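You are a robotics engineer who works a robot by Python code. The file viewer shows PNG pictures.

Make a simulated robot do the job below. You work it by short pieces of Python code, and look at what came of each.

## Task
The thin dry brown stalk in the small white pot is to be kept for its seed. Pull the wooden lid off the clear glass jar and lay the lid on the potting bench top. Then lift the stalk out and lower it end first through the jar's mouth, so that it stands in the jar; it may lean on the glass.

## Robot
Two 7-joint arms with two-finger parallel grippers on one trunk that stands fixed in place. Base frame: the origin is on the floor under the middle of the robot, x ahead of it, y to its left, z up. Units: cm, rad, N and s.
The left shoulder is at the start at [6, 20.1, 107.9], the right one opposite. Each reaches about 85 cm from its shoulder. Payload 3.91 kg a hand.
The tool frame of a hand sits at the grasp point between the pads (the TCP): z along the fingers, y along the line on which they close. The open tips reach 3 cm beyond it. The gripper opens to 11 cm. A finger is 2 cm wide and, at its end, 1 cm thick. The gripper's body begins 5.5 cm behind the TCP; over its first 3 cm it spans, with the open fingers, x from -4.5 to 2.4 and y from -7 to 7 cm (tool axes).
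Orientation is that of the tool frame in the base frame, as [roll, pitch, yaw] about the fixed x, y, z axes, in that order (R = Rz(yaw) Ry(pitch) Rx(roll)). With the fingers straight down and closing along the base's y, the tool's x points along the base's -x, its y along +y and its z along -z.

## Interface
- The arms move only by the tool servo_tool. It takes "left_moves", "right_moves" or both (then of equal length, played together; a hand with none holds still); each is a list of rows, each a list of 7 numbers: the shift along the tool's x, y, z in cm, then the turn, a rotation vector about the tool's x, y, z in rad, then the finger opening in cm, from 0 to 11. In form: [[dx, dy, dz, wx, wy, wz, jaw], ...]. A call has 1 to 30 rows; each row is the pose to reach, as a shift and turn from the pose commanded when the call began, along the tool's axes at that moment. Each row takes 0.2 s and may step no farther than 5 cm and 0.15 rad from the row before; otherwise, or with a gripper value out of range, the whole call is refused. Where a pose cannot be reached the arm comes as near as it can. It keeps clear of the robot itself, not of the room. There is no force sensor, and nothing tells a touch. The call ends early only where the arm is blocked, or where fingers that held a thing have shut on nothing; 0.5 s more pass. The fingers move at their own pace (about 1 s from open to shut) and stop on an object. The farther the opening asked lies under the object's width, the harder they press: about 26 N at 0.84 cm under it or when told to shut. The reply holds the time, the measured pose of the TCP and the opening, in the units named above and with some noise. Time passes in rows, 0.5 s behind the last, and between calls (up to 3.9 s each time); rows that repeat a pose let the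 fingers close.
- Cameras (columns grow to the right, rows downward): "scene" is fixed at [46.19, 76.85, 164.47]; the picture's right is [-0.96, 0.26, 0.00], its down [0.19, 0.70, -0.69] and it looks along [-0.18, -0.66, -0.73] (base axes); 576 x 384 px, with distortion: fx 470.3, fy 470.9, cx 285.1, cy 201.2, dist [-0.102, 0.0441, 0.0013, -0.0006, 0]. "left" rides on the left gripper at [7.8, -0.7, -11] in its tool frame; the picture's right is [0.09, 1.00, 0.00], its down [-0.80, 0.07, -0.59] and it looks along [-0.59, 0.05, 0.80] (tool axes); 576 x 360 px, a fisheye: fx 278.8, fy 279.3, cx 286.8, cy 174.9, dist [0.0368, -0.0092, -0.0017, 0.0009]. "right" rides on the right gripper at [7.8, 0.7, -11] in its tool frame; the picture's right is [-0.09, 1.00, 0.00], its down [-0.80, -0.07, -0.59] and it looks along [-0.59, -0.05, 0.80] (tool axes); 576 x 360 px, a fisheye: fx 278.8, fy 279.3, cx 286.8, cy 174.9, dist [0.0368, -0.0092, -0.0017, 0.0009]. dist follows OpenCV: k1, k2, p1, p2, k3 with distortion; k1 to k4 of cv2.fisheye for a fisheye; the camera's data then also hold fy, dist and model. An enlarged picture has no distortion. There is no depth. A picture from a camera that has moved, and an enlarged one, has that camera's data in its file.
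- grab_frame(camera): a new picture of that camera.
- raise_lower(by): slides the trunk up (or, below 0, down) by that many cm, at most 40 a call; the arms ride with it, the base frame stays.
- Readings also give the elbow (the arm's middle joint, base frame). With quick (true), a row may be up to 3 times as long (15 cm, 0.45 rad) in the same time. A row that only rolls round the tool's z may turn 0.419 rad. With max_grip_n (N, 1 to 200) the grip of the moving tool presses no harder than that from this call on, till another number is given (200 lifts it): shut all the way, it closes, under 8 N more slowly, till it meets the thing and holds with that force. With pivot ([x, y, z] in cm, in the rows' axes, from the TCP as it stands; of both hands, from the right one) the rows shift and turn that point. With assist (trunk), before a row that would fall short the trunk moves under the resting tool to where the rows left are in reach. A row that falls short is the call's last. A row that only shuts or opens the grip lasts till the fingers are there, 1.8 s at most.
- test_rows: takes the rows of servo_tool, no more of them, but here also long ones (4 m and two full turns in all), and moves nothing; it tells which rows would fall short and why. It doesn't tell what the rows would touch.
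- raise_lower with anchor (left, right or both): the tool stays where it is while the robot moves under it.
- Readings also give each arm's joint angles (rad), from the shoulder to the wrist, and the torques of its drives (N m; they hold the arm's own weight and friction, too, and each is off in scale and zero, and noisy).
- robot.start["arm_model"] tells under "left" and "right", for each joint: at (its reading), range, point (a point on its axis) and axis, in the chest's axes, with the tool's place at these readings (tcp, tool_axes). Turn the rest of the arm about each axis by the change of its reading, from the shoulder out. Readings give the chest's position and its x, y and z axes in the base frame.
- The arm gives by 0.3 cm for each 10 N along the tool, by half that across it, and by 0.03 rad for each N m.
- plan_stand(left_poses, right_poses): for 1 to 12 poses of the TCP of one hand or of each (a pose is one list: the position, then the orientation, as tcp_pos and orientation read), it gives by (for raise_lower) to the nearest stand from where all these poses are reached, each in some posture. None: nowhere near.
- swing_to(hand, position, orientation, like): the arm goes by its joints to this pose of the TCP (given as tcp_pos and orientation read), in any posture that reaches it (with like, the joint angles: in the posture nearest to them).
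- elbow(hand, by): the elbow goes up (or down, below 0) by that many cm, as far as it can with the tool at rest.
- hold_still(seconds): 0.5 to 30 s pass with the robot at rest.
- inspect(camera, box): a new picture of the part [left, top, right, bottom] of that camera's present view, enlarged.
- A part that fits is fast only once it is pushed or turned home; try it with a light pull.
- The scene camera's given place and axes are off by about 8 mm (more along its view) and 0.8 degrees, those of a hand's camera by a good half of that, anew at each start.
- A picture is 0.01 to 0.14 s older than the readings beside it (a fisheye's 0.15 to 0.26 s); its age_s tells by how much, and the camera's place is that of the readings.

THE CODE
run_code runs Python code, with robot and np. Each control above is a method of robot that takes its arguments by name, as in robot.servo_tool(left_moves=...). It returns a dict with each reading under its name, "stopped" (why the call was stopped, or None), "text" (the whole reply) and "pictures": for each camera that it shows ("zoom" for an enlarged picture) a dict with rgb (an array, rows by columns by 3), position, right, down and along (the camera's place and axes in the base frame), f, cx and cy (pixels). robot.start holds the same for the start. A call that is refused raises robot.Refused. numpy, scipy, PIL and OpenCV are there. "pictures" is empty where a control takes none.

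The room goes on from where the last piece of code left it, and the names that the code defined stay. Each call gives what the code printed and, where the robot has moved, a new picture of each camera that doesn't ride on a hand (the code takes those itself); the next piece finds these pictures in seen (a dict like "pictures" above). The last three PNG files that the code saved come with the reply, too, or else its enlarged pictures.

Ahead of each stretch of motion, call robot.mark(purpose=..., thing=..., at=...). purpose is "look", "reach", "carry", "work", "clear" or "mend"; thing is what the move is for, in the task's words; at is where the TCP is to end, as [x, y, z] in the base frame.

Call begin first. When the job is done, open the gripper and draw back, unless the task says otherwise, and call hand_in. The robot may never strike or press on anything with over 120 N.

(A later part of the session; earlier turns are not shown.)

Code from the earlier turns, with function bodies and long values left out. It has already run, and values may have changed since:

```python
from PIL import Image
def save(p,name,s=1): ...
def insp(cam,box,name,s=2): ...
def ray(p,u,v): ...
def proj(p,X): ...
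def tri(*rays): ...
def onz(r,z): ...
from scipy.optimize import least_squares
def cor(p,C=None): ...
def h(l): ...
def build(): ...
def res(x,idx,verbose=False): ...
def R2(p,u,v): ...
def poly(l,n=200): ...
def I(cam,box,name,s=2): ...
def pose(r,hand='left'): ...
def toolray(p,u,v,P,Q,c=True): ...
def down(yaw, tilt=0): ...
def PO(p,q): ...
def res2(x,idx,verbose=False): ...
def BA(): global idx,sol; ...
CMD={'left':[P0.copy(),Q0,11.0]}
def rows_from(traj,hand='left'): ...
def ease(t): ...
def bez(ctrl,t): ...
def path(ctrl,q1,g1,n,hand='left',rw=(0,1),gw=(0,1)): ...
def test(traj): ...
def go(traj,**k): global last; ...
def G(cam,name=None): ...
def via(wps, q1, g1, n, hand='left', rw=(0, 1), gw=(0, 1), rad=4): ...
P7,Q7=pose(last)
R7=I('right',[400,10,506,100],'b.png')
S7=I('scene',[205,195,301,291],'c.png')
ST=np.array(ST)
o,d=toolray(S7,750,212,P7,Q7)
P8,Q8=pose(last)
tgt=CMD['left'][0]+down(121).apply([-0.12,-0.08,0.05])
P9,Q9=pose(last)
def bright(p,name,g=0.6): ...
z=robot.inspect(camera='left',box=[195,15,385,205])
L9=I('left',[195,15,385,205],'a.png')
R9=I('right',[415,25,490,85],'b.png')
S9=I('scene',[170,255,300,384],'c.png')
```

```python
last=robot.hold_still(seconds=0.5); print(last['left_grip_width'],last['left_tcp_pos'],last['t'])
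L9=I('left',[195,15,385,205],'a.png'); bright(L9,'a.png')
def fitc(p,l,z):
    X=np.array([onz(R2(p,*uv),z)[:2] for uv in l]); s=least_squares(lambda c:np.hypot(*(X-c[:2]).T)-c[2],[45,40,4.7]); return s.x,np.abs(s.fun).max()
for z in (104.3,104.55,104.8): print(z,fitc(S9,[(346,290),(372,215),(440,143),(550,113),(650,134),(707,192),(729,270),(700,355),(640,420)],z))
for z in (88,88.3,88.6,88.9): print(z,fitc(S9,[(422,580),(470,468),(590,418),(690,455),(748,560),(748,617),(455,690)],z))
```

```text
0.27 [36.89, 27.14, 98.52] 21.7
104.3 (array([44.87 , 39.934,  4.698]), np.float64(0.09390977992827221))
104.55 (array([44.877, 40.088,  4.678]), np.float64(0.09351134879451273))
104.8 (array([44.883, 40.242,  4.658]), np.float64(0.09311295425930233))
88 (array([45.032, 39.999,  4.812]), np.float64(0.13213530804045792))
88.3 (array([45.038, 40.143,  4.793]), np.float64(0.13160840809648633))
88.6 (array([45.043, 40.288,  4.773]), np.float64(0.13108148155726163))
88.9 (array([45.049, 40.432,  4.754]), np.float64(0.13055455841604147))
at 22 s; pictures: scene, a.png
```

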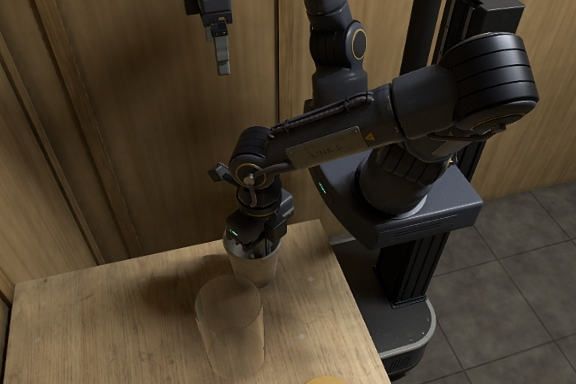

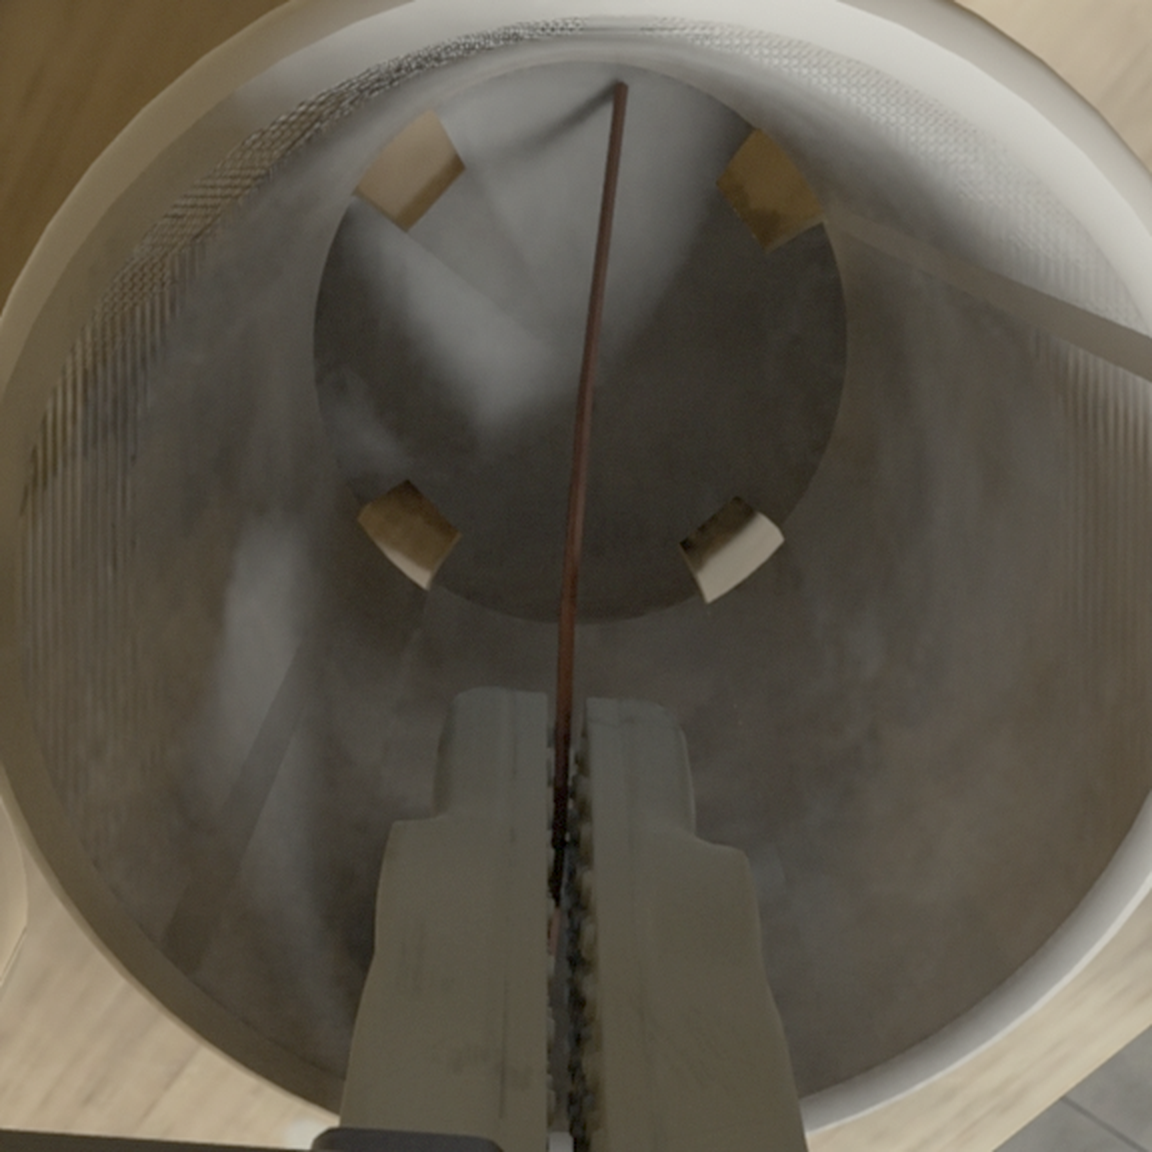

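```python
u=np.array([np.cos(np.radians(121)),np.sin(np.radians(121)),0]); JC=np.array([44.93,39.98,0]); QJ=down(121,-14)
footT=np.array([5.8,0.3,9.85]); topT=np.array([-1.88,-0.25,0.5])
def tcp_for(r,z): 
    p=JC+r*u-QJ.apply([0,0,3]); p[2]=z; return p
pj=tcp_for(2.0,117.3); p0=CMD['left'][0]
T=via([[p0[0]+.15,p0[1]-.25,118.5],pj+[0,0,1.8]-.12*(pj-p0)*[1,1,0],pj],QJ,0.0,19,rad=7,rw=(.3,.9))
print(np.array([np.r_[p,p+q.apply(footT)] for p,q,g in T])); test(T)
robot.mark(purpose='carry',thing='thin dry brown stalk',at=list(map(float,tcp_for(3.1,100.1))))
go(T)
PA,QA=pose(last)
LA=I('left',[195,10,385,200],'a.png'); SA=I('scene',[170,215,290,335],'b.png'); RA=I('right',[490,60,576,170],'c.png')
```

```text
[[ 36.745  27.264  98.8    39.475  22.138  88.95 ]
 [ 36.751  27.254  99.577  39.481  22.128  89.727]
 [ 36.76   27.239 100.793  39.49   22.113  90.943]
 [ 36.772  27.219 102.381  39.502  22.093  92.531]
 [ 36.786  27.195 104.306  39.516  22.069  94.456]
 [ 36.803  27.168 106.501  39.53   22.046  96.649]
 [ 36.821  27.138 108.9    39.506  22.086  98.999]
 [ 36.84   27.105 111.467  39.438  22.199 101.47 ]
 [ 37.001  27.343 114.078  39.476  22.642 103.953]
 [ 37.537  28.307 116.449  39.862  23.854 106.177]
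 [ 38.511  30.132 118.039  40.67   25.957 107.615]
 [ 39.659  32.314 118.708  41.645  28.428 108.139]
 [ 40.768  34.435 118.848  42.585  30.83  108.15 ]
 [ 41.786  36.381 118.871  43.449  33.031 108.065]
 [ 42.679  38.084 118.796  44.216  34.944 107.908]
 [ 43.411  39.474 118.577  44.861  36.478 107.637]
 [ 43.911  40.407 118.023  45.325  37.471 107.062]
 [ 44.18   40.901 117.487  45.594  37.965 106.526]
 [ 44.274  41.072 117.3    45.688  38.136 106.339]]
every row is in reach
t: 26.5
left_tcp_pos: [44.22, 41.09, 117.35]
left_orientation: [3.139, 0.239, -1.027]
left_grip_width: 0.3
left_joint angles: [0.801, 0.428, 1.021, 1.244, -0.909, 1.843, 2.182]
left_joint torques: [-3.05, -13.81, 3.96, -4.43, -0.15, 0.14, 0.05]
left_elbow: [15.75, 40.08, 133.67]
right_tcp_pos: [37.56, 0.64, 123.44]
right_orientation: [-3.141, -0.001, -3.142]
right_grip_width: 11.0
right_joint angles: [-0.658, 0.428, 0.197, 1.278, -0.312, 1.709, 0.848]
right_joint torques: [-3.75, -10.02, 1.66, -6.16, 0.02, 0.02, 0.07]
right_elbow: [17.26, -22.65, 139.74]
left joints allow a turn about the tool's z of: [5.236, -0.873]
trunk travel left (down, up): [-52.3, 6.7]
chest position: [0.17, 0.19, 107.84]
chest axes: [[1.0, 0.0, -0.0017], [0.0, 1.0, -0.001], [0.0017, 0.001, 1.0]]
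at 26 s; pictures: scene, a.png, b.png, c.png
```

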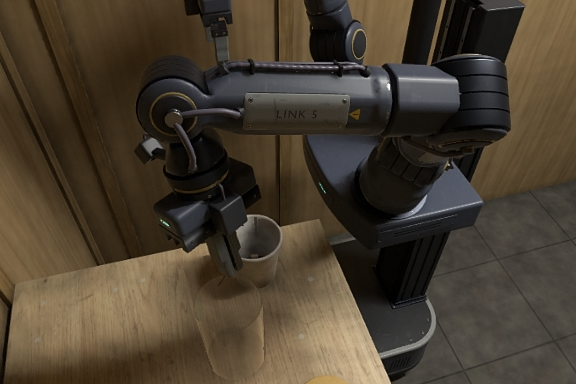

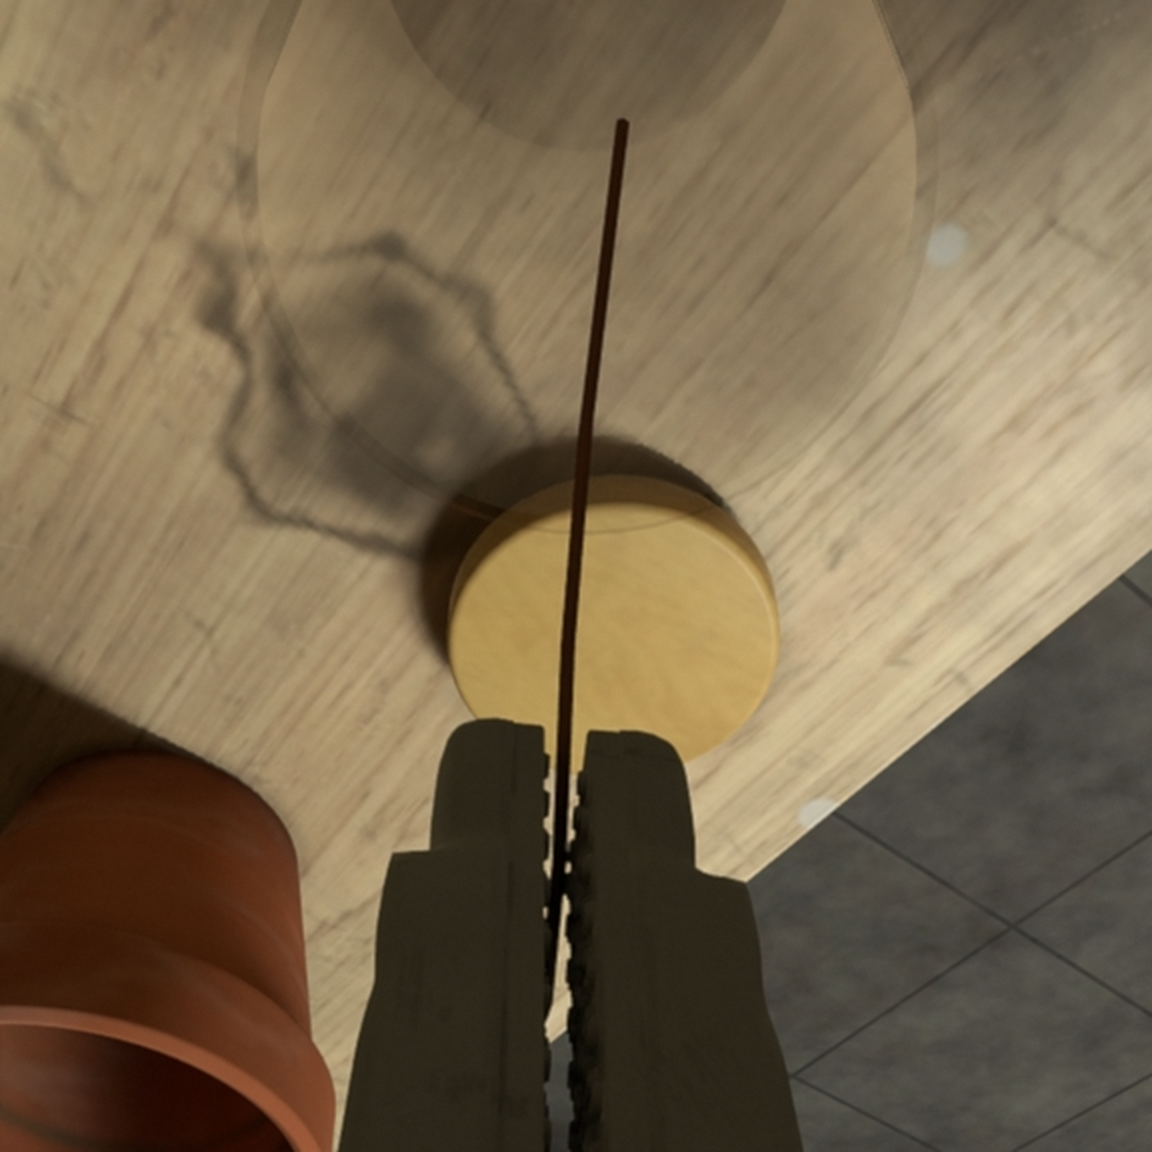

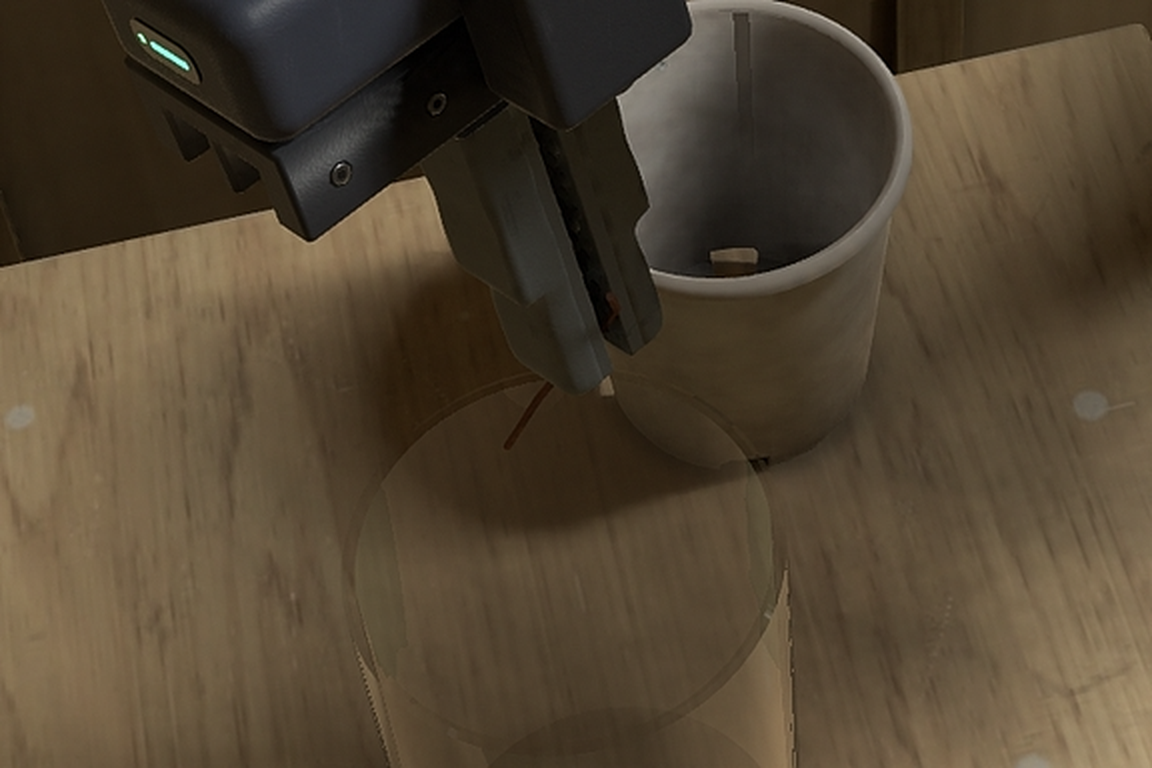

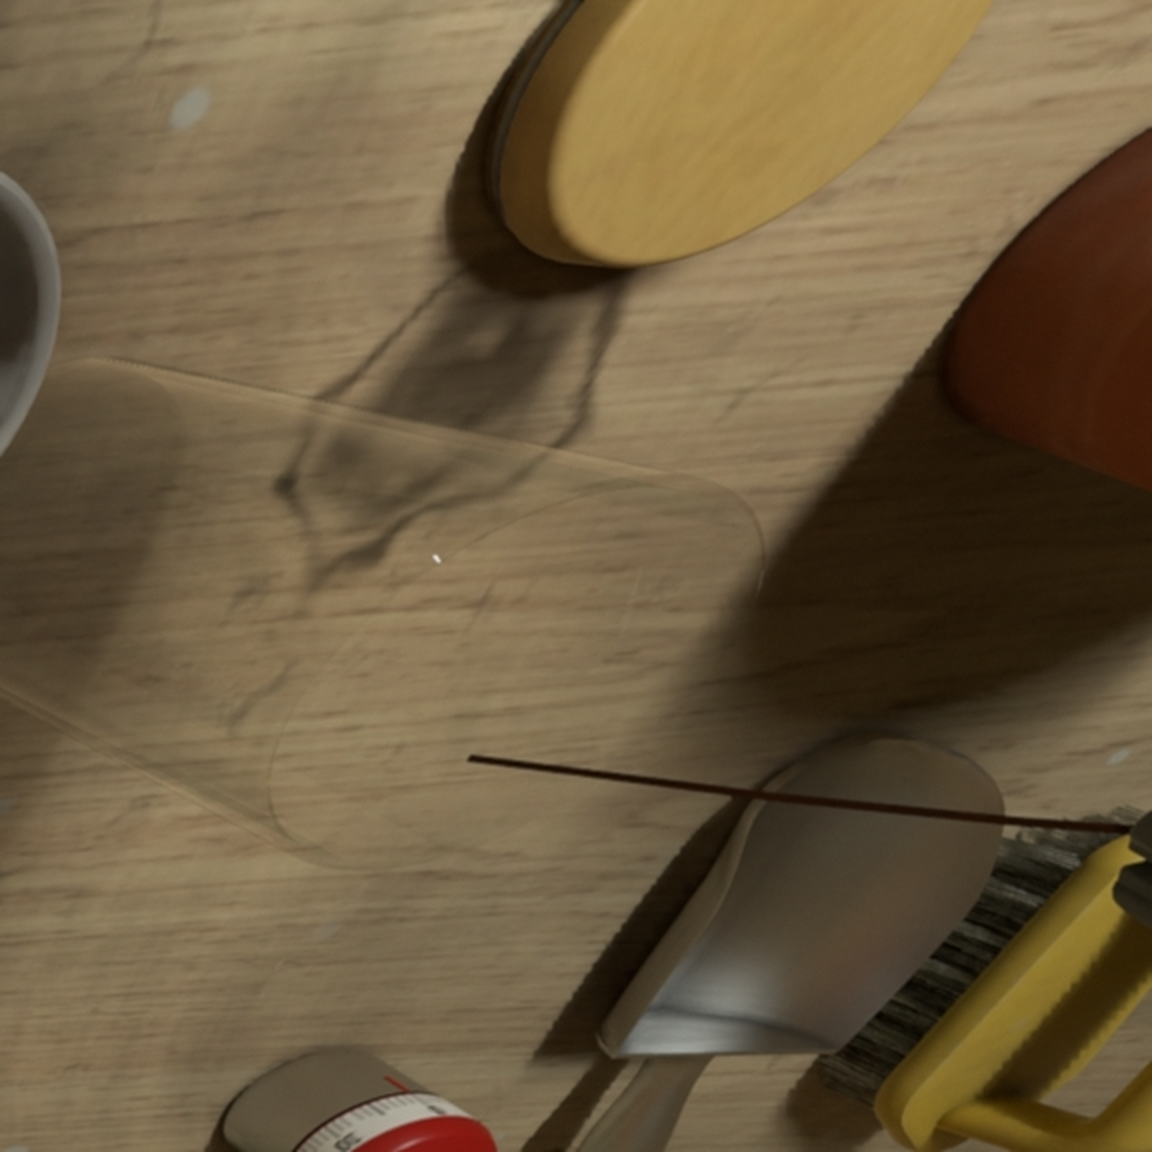

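```python
f,e=tri(R2(LA,622,122),R2(SA,507,447),R2(RA,471,759)); print(f,e,QA.inv().apply(f-PA))
f,e=tri(R2(LA,622,122),R2(SA,507,447)); print(f,e,QA.inv().apply(f-PA))
obs=[(S9,[(346,290),(372,215),(440,143),(550,113),(650,134),(707,192),(729,270),(700,355),(640,420)]),
     (LA,[(258,170),(270,270),(335,408),(480,502),(916,180),(900,275)])]
def rr(c): return np.array([np.hypot(*(onz(R2(p,*uv),c[2])[:2]-c[:2]))-c[3] for p,l in obs for uv in l])
s=least_squares(rr,[45,40,104.5,4.7]); print(s.x,s.fun)
print(fitc(LA,[(236,160),(590,533),(690,517),(937,170),(400,480)],s.x[2]))
for z in (88,88.3,88.6): print(z,fitc(LA,[(390,5),(440,88),(510,135),(580,150),(680,125),(750,65),(783,5)],z))
rimz=104.55; jc=np.r_[s.x[:2],0]
a=np.linspace(0,2*np.pi,360); ring=np.vstack([np.c_[jc[0]+r*np.cos(a),jc[1]+r*np.sin(a),np.full(360,rimz)] for r in (4.68,5.0)])
for th in (6,10,12,14,17,20):
    q=down(121,-th)
    for r in (2.6,2.9,3.1):
        p=jc+r*u-q.apply([0,0,3])
        for z in np.arange(103,97,-.02):
            p[2]=z; t=q.inv().apply(ring-p)
            d=np.linalg.norm(np.maximum(np.c_[np.maximum(t[:,0]-2.4,-4.5-t[:,0]),np.abs(t[:,1])-6,t[:,2]+5.5],0),axis=1).min()
            if d<0.35: break
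        F=p+q.apply(footT); Tp=p+q.apply(topT); C=p+q.apply([-1,1.7,3])
        print(th,r,round(z,2),'foot z %.2f r %.2f  top r %.2f corner r %.2f'%(F[2],(F-jc)@u,(Tp-jc)@u,np.hypot(*(C-jc)[:2])))
```

```text
[ 45.695  38.139 106.263] [0.07, 0.04, 0.05] [5.82  0.239 9.994]
[ 45.687  38.101 106.143] [0.01, 0.01] [ 5.875  0.265 10.104]
[ 44.86   39.978 104.383   4.683] [ 0.028 -0.062  0.046  0.004  0.064 -0.049 -0.033 -0.061  0.105 -0.05
 -0.033  0.075 -0.03  -0.002  0.   ]
(array([44.864, 39.958,  4.95 ]), np.float64(0.023763313773747186))
88 (array([44.835, 40.073,  4.794]), np.float64(0.047023354020539365))
88.3 (array([44.876, 40.016,  4.756]), np.float64(0.04665487536846946))
88.6 (array([44.918, 39.959,  4.719]), np.float64(0.04628639457639849))
6 2.6 99.68 foot z 89.28 r -2.45  top r 4.21 corner r 3.98
6 2.9 99.68 foot z 89.28 r -2.15  top r 4.51 corner r 4.25
6 3.1 99.68 foot z 89.28 r -1.95  top r 4.71 corner r 4.43
10 2.6 99.88 foot z 89.17 r -1.92  top r 4.02 corner r 3.97
10 2.9 99.9 foot z 89.19 r -1.62  top r 4.32 corner r 4.24
10 3.1 99.9 foot z 89.19 r -1.42  top r 4.52 corner r 4.42
12 2.6 100.0 foot z 89.16 r -1.65  top r 3.92 corner r 3.96
12 2.9 100.0 foot z 89.16 r -1.35  top r 4.22 corner r 4.23
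12 3.1 100.0 foot z 89.16 r -1.15  top r 4.42 corner r 4.42
14 2.6 100.14 foot z 89.18 r -1.37  top r 3.82 corner r 3.95
14 2.9 100.14 foot z 89.18 r -1.07  top r 4.12 corner r 4.23
14 3.1 100.14 foot z 89.18 r -0.87  top r 4.32 corner r 4.41
17 2.6 100.34 foot z 89.22 r -0.94  top r 3.67 corner r 3.94
17 2.9 100.34 foot z 89.22 r -0.64  top r 3.97 corner r 4.21
17 3.1 100.34 foot z 89.22 r -0.44  top r 4.17 corner r 4.40
20 2.6 100.54 foot z 89.30 r -0.51  top r 3.51 corner r 3.93
20 2.9 100.54 foot z 89.30 r -0.21  top r 3.81 corner r 4.20
20 3.1 100.54 foot z 89.30 r -0.01  top r 4.01 corner r 4.38
at 26 s; pictures: none, as the robot has not moved
```

```python
JC=np.array([44.87,39.97,0]); footT=np.array([5.85,.25,10.05])
pf=tcp_for(2.95,100.08)
T=path([tcp_for(2.0,107),pf],QJ,0.0,14); test(T)
robot.mark(purpose='carry',thing='thin dry brown stalk',at=list(map(float,pf)))
go(T)
PB,QB=pose(last)
LB=I('left',[170,10,410,215],'a.png'); SB=I('scene',[170,255,300,384],'b.png'); bright(SB,'b.png',.7); RB=I('right',[455,65,576,170],'c.png'); bright(RB,'c.png',.7)
print(PB+QB.apply(footT))
```

```text
every row is in reach
t: 29.5
left_tcp_pos: [43.57, 41.96, 100.06]
left_orientation: [3.139, 0.239, -1.027]
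left_grip_width: 0.3
left_joint angles: [0.937, 0.574, 0.927, 1.599, -1.025, 1.433, 2.361]
left_joint torques: [-3.22, -14.64, 4.55, -3.77, -0.15, 0.14, -0.04]
left_elbow: [16.87, 43.79, 129.33]
right_tcp_pos: [37.55, 0.64, 123.44]
right_orientation: [-3.141, -0.001, -3.142]
right_grip_width: 11.0
right_joint angles: [-0.658, 0.426, 0.197, 1.278, -0.312, 1.709, 0.848]
right_joint torques: [-3.8, -10.27, 1.57, -5.81, 0.0, 0.0, 0.11]
right_elbow: [17.14, -22.58, 139.81]
left joints allow a turn about the tool's z of: [5.411, -0.698]
trunk travel left (down, up): [-52.3, 6.7]
chest position: [0.17, 0.2, 107.83]
chest axes: [[1.0, 0.0, -0.0016], [0.0, 1.0, -0.0011], [0.0016, 0.0011, 1.0]]
[45.044 38.989 88.911]
at 30 s; pictures: scene, a.png, b.png, c.png
```

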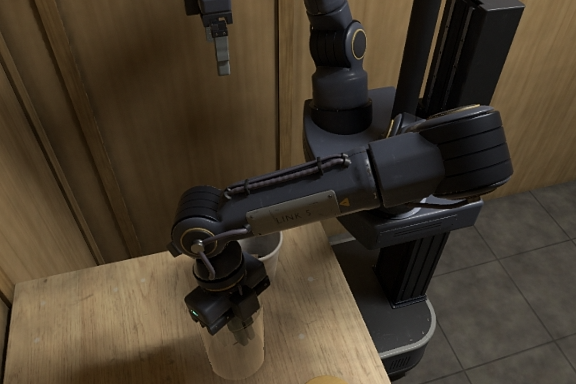

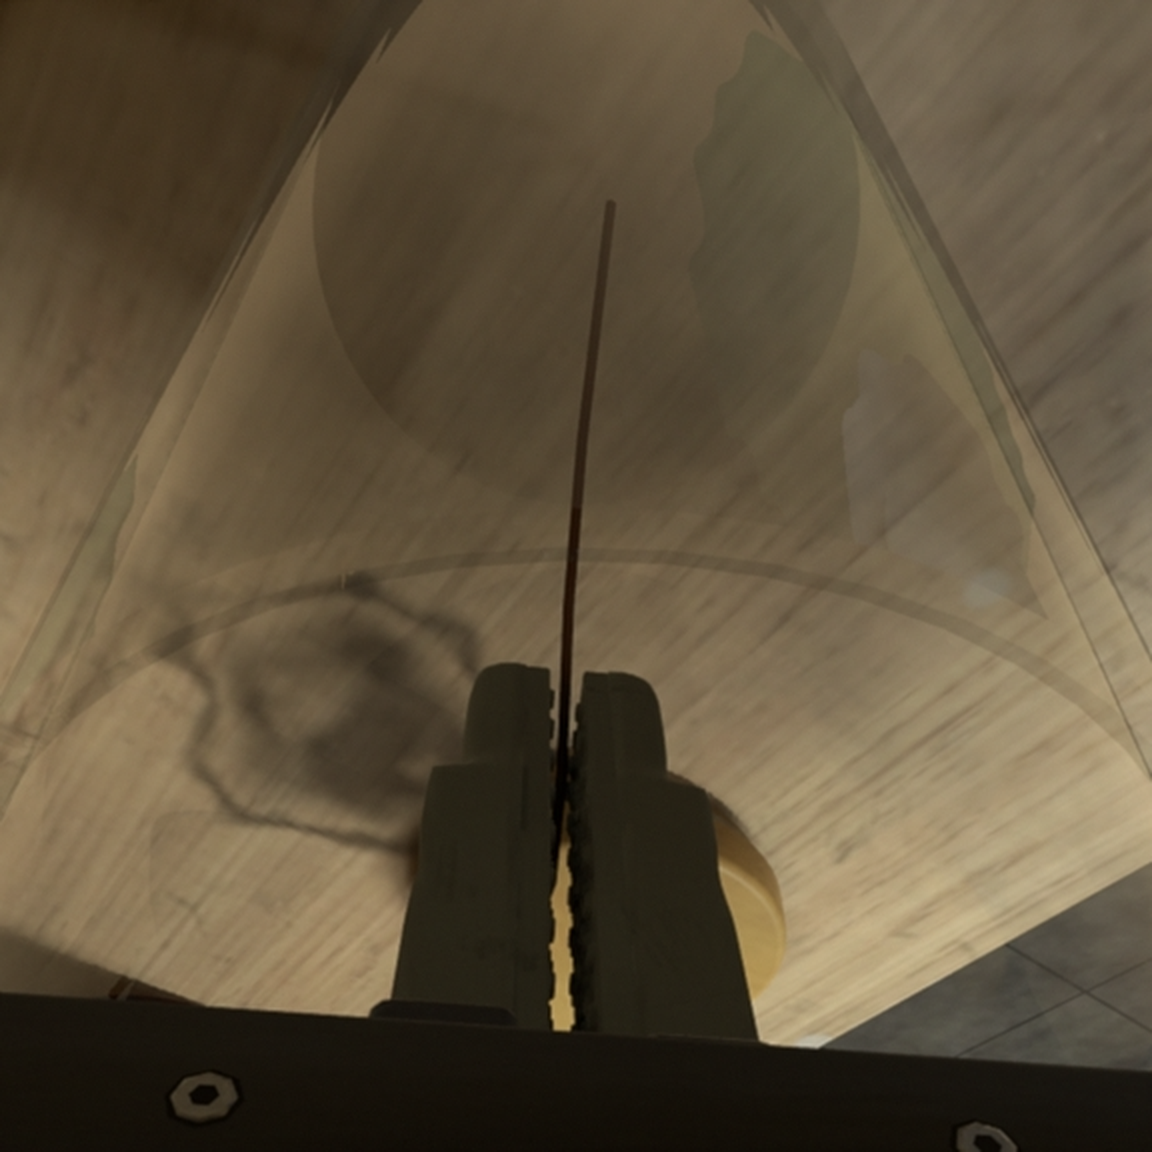

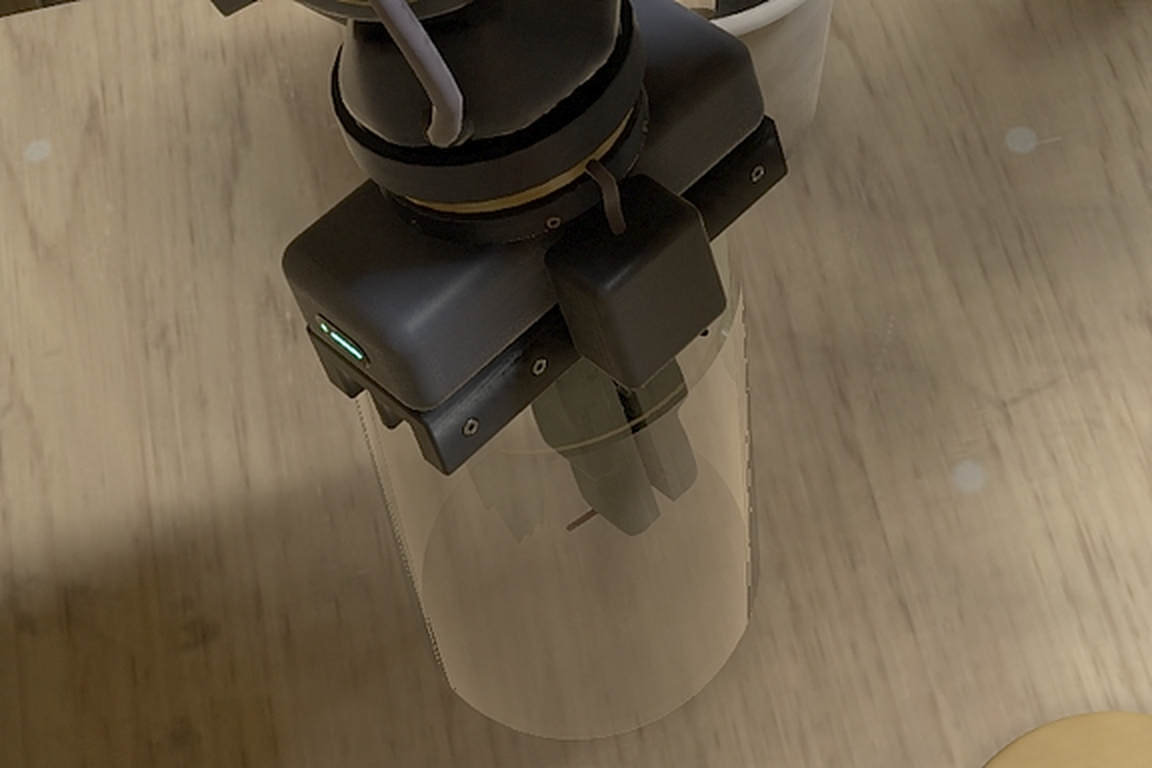

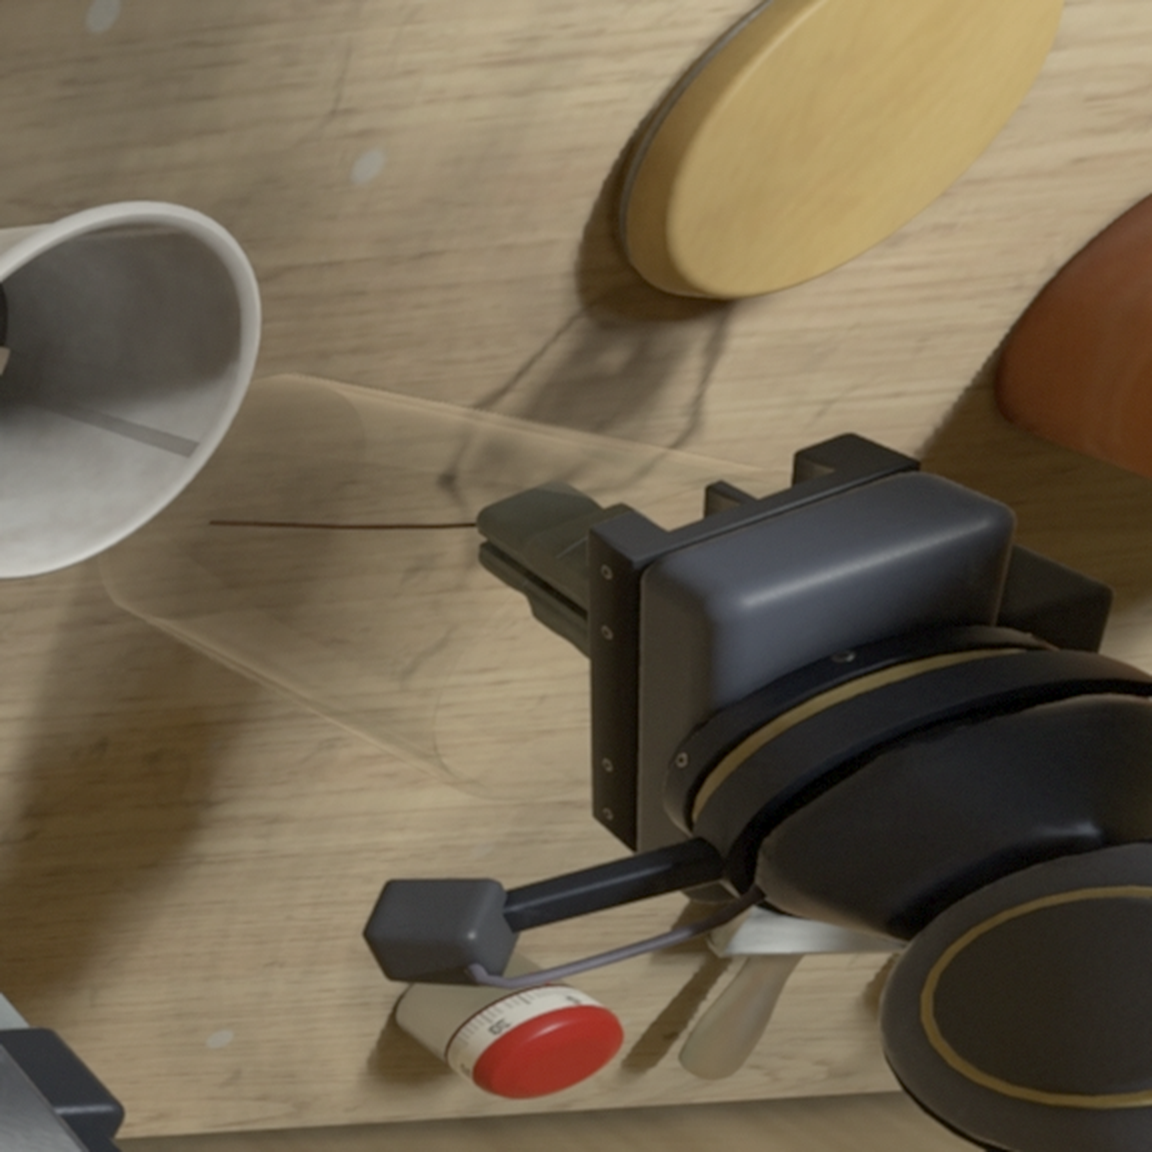

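```python
print(tri(R2(LB,611,203),R2(SB,569,528),R2(RB,211,522)))
obs=[(SB,[(422,580),(470,468),(748,560),(748,617),(455,690),(580,740),(690,700)]),
     (LA,[(390,5),(440,88),(510,135),(580,150),(680,125),(750,65),(783,5)]),
     (LB,[(313,200),(332,320),(385,412),(860,200),(845,300)])]
s=least_squares(rr,[45,40,88.5,4.7]); print('floor',s.x,s.fun)
obs=[(S9,[(346,290),(372,215),(440,143),(550,113),(650,134),(707,192),(729,270),(700,355),(640,420)]),
     (LA,[(258,170),(270,270),(335,408),(480,502),(916,180),(900,275)]),(LB,[(600,561),(300,602),(100,698),(850,596),(1050,690)])]
s=least_squares(rr,[45,40,104.5,4.7]); print('rim',s.x,s.fun)
ring=np.vstack([np.c_[s.x[0]+r*np.cos(a),s.x[1]+r*np.sin(a),np.full(360,s.x[2])] for r in (4.68,5.0)])
t=QB.inv().apply(ring-PB); print('gap',np.linalg.norm(np.maximum(np.c_[np.maximum(t[:,0]-2.3,-4.5-t[:,0]),np.abs(t[:,1])-6,t[:,2]+5.5],0),axis=1).min())
print('top r',np.hypot(*(PB+QB.apply(topT))[:2]-s.x[:2]))
```

```text
(array([45.194, 38.953, 88.936]), [0.06, 0.04, 0.03])
floor [44.915 40.018 88.025  4.824] [-0.024  0.147 -0.216  0.015  0.11   0.063  0.049 -0.052  0.054  0.029
  0.026  0.054  0.078  0.013 -0.195 -0.09   0.02  -0.077 -0.002]
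rim [ 44.863  39.968 104.359   4.69 ] [ 0.021 -0.067  0.044  0.005  0.065 -0.05  -0.036 -0.067  0.096 -0.052
 -0.029  0.087 -0.013 -0.01  -0.002  0.032 -0.    -0.038  0.031 -0.016]
gap 0.4881881419494167
top r 4.32151024568985
at 30 s; pictures: none, as the robot has not moved
```

```python
pr=pf+[0,0,-0.25]
robot.mark(purpose='clear',thing='thin dry brown stalk',at=list(map(float,pr)))
go([(pr,QJ,0.0),(pr,QJ,1.3)])
PC,QC=pose(last)
LC=I('left',[170,10,410,215],'a.png'); SC=I('scene',[170,255,300,384],'b.png'); bright(SC,'b.png',.7); RC=I('right',[455,65,576,170],'c.png'); bright(RC,'c.png',.7)
```

```text
t: 30.4
left_tcp_pos: [43.58, 41.8, 99.76]
left_orientation: [3.139, 0.239, -1.027]
left_grip_width: 1.33
left_joint angles: [0.935, 0.578, 0.923, 1.602, -1.028, 1.428, 2.365]
left_joint torques: [-3.45, -14.07, 4.53, -3.86, -0.18, 0.22, 0.0]
left_elbow: [17.01, 43.51, 129.48]
right_tcp_pos: [37.56, 0.64, 123.44]
right_orientation: [-3.141, -0.001, -3.142]
right_grip_width: 11.0
right_joint angles: [-0.658, 0.428, 0.197, 1.278, -0.312, 1.709, 0.848]
right_joint torques: [-3.15, -10.08, 2.15, -6.12, 0.01, 0.03, 0.05]
right_elbow: [17.14, -22.58, 139.81]
left joints allow a turn about the tool's z of: [5.411, -0.698]
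trunk travel left (down, up): [-52.3, 6.7]
chest position: [0.17, 0.2, 107.83]
chest axes: [[1.0, 0.0, -0.0017], [0.0, 1.0, -0.001], [0.0017, 0.001, 1.0]]
at 30 s; pictures: scene, a.png, b.png, c.png
```

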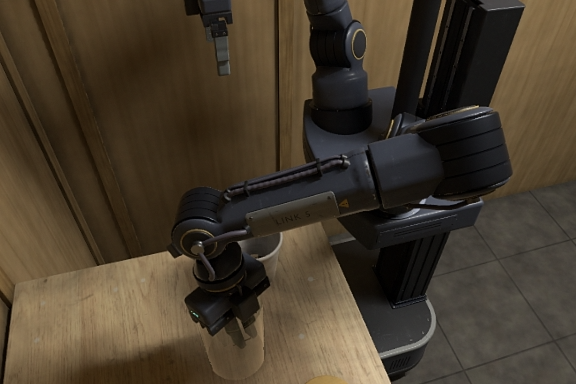

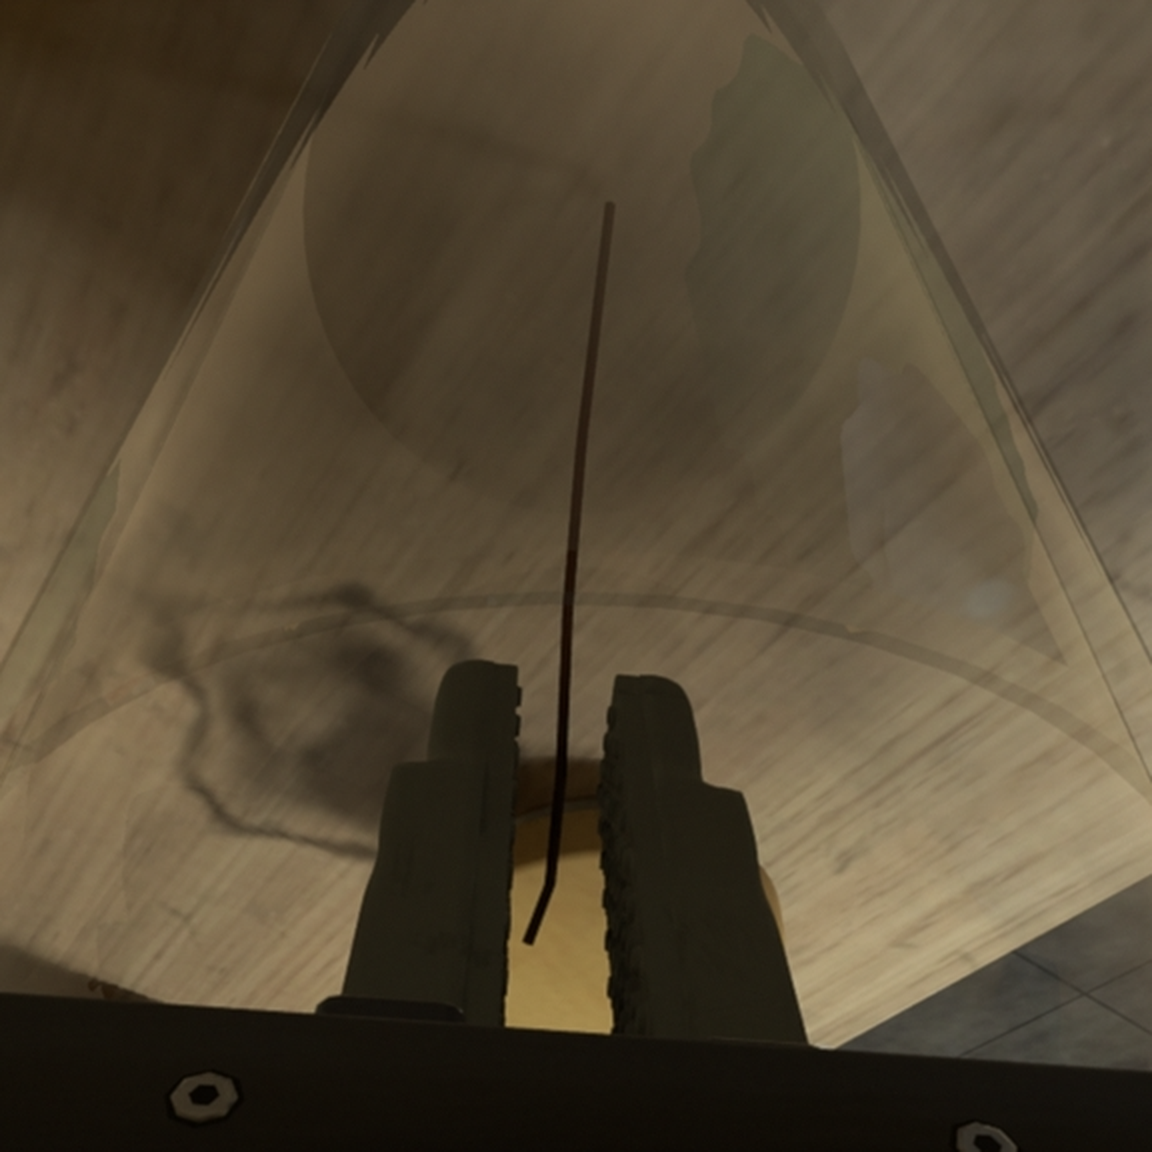

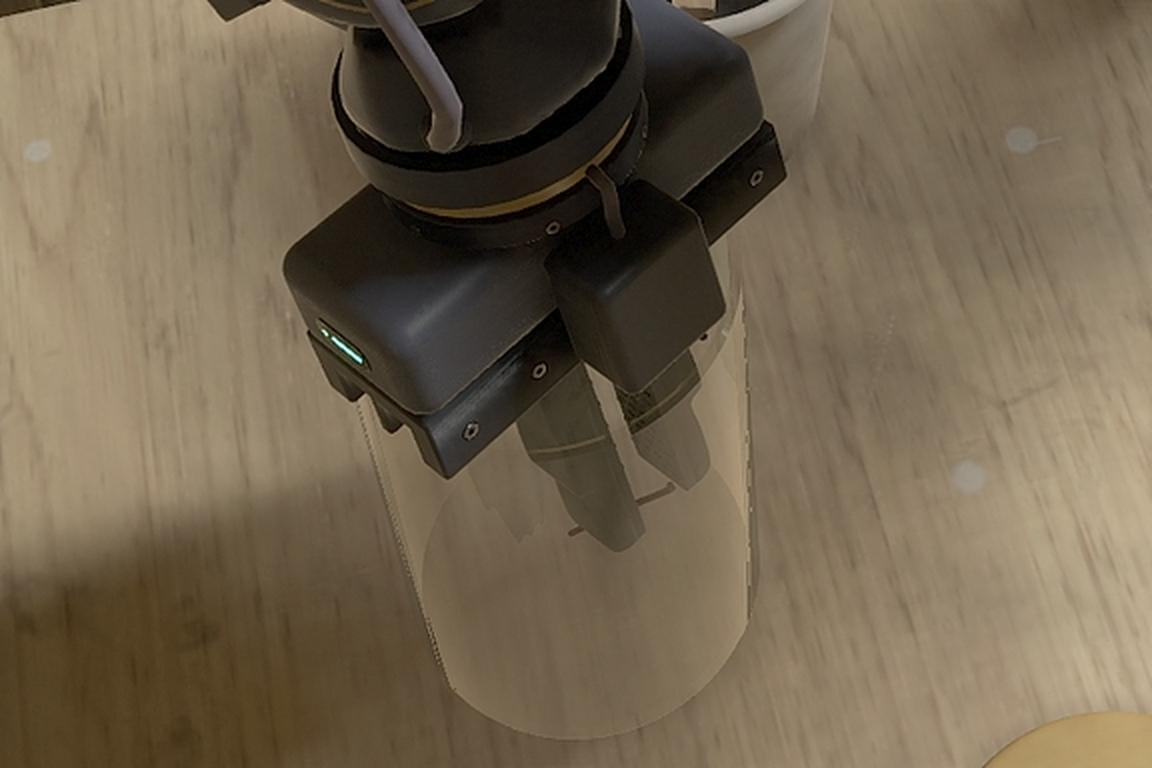

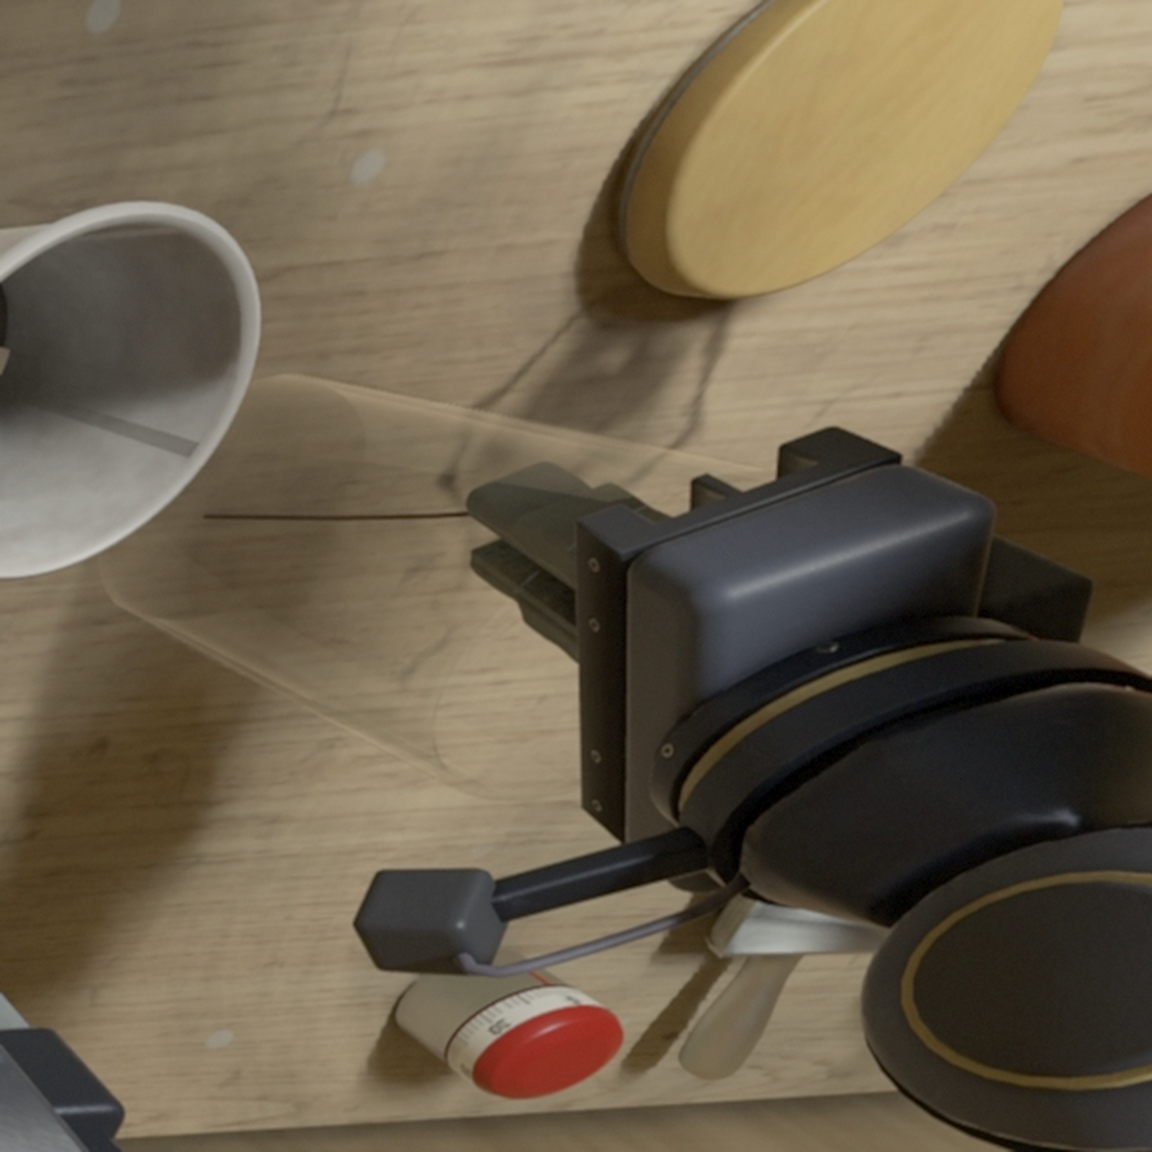

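```python
pe=pr+QJ.apply([0,0,-23])
T=path([pe],QJ,11.0,14,gw=(.55,1)); print(np.array([np.r_[p+q.apply([0,0,3]),g] for p,q,g in T])); test(T)
robot.mark(purpose='clear',thing='thin dry brown stalk',at=list(map(float,pe)))
go(T)
LD=G('left','a.png'); SD=I('scene',[170,255,300,384],'b.png'); bright(SD,'b.png',.7); RD=I('right',[440,30,576,150],'c.png'); bright(RD,'c.png',.8)
```

```text
[[ 43.392  42.429  97.244   1.3  ]
 [ 43.509  42.234  98.155   1.3  ]
 [ 43.689  41.935  99.554   1.3  ]
 [ 43.919  41.553 101.343   1.3  ]
 [ 44.186  41.108 103.425   1.3  ]
 [ 44.479  40.621 105.703   1.3  ]
 [ 44.784  40.114 108.078   1.3  ]
 [ 45.088  39.606 110.452   1.364]
 [ 45.381  39.12  112.73    2.369]
 [ 45.648  38.675 114.812   4.235]
 [ 45.878  38.292 116.601   6.496]
 [ 46.058  37.993 118.      8.688]
 [ 46.175  37.799 118.911  10.344]
 [ 46.216  37.729 119.236  11.   ]]
every row is in reach
t: 33.6
left_tcp_pos: [46.54, 36.99, 122.29]
left_orientation: [3.139, 0.241, -1.026]
left_grip_width: 10.98
left_joint angles: [0.456, 0.44, 0.771, 1.042, -0.866, 1.967, 2.176]
left_joint torques: [-3.9, -12.99, 3.15, -4.6, -0.3, 0.19, -0.01]
left_elbow: [18.94, 36.83, 134.25]
right_tcp_pos: [37.56, 0.62, 123.44]
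right_orientation: [-3.141, -0.001, -3.142]
right_grip_width: 11.0
right_joint angles: [-0.658, 0.426, 0.197, 1.279, -0.312, 1.709, 0.848]
right_joint torques: [-3.52, -10.2, 1.72, -6.39, 0.04, 0.02, 0.06]
right_elbow: [17.14, -22.58, 139.81]
left joints allow a turn about the tool's z of: [5.236, -0.873]
trunk travel left (down, up): [-52.3, 6.7]
chest position: [0.18, 0.18, 107.85]
chest axes: [[1.0, 0.0, -0.0018], [0.0, 1.0, -0.0008], [0.0018, 0.0008, 1.0]]
at 34 s; pictures: scene, a.png, b.png, c.png
```

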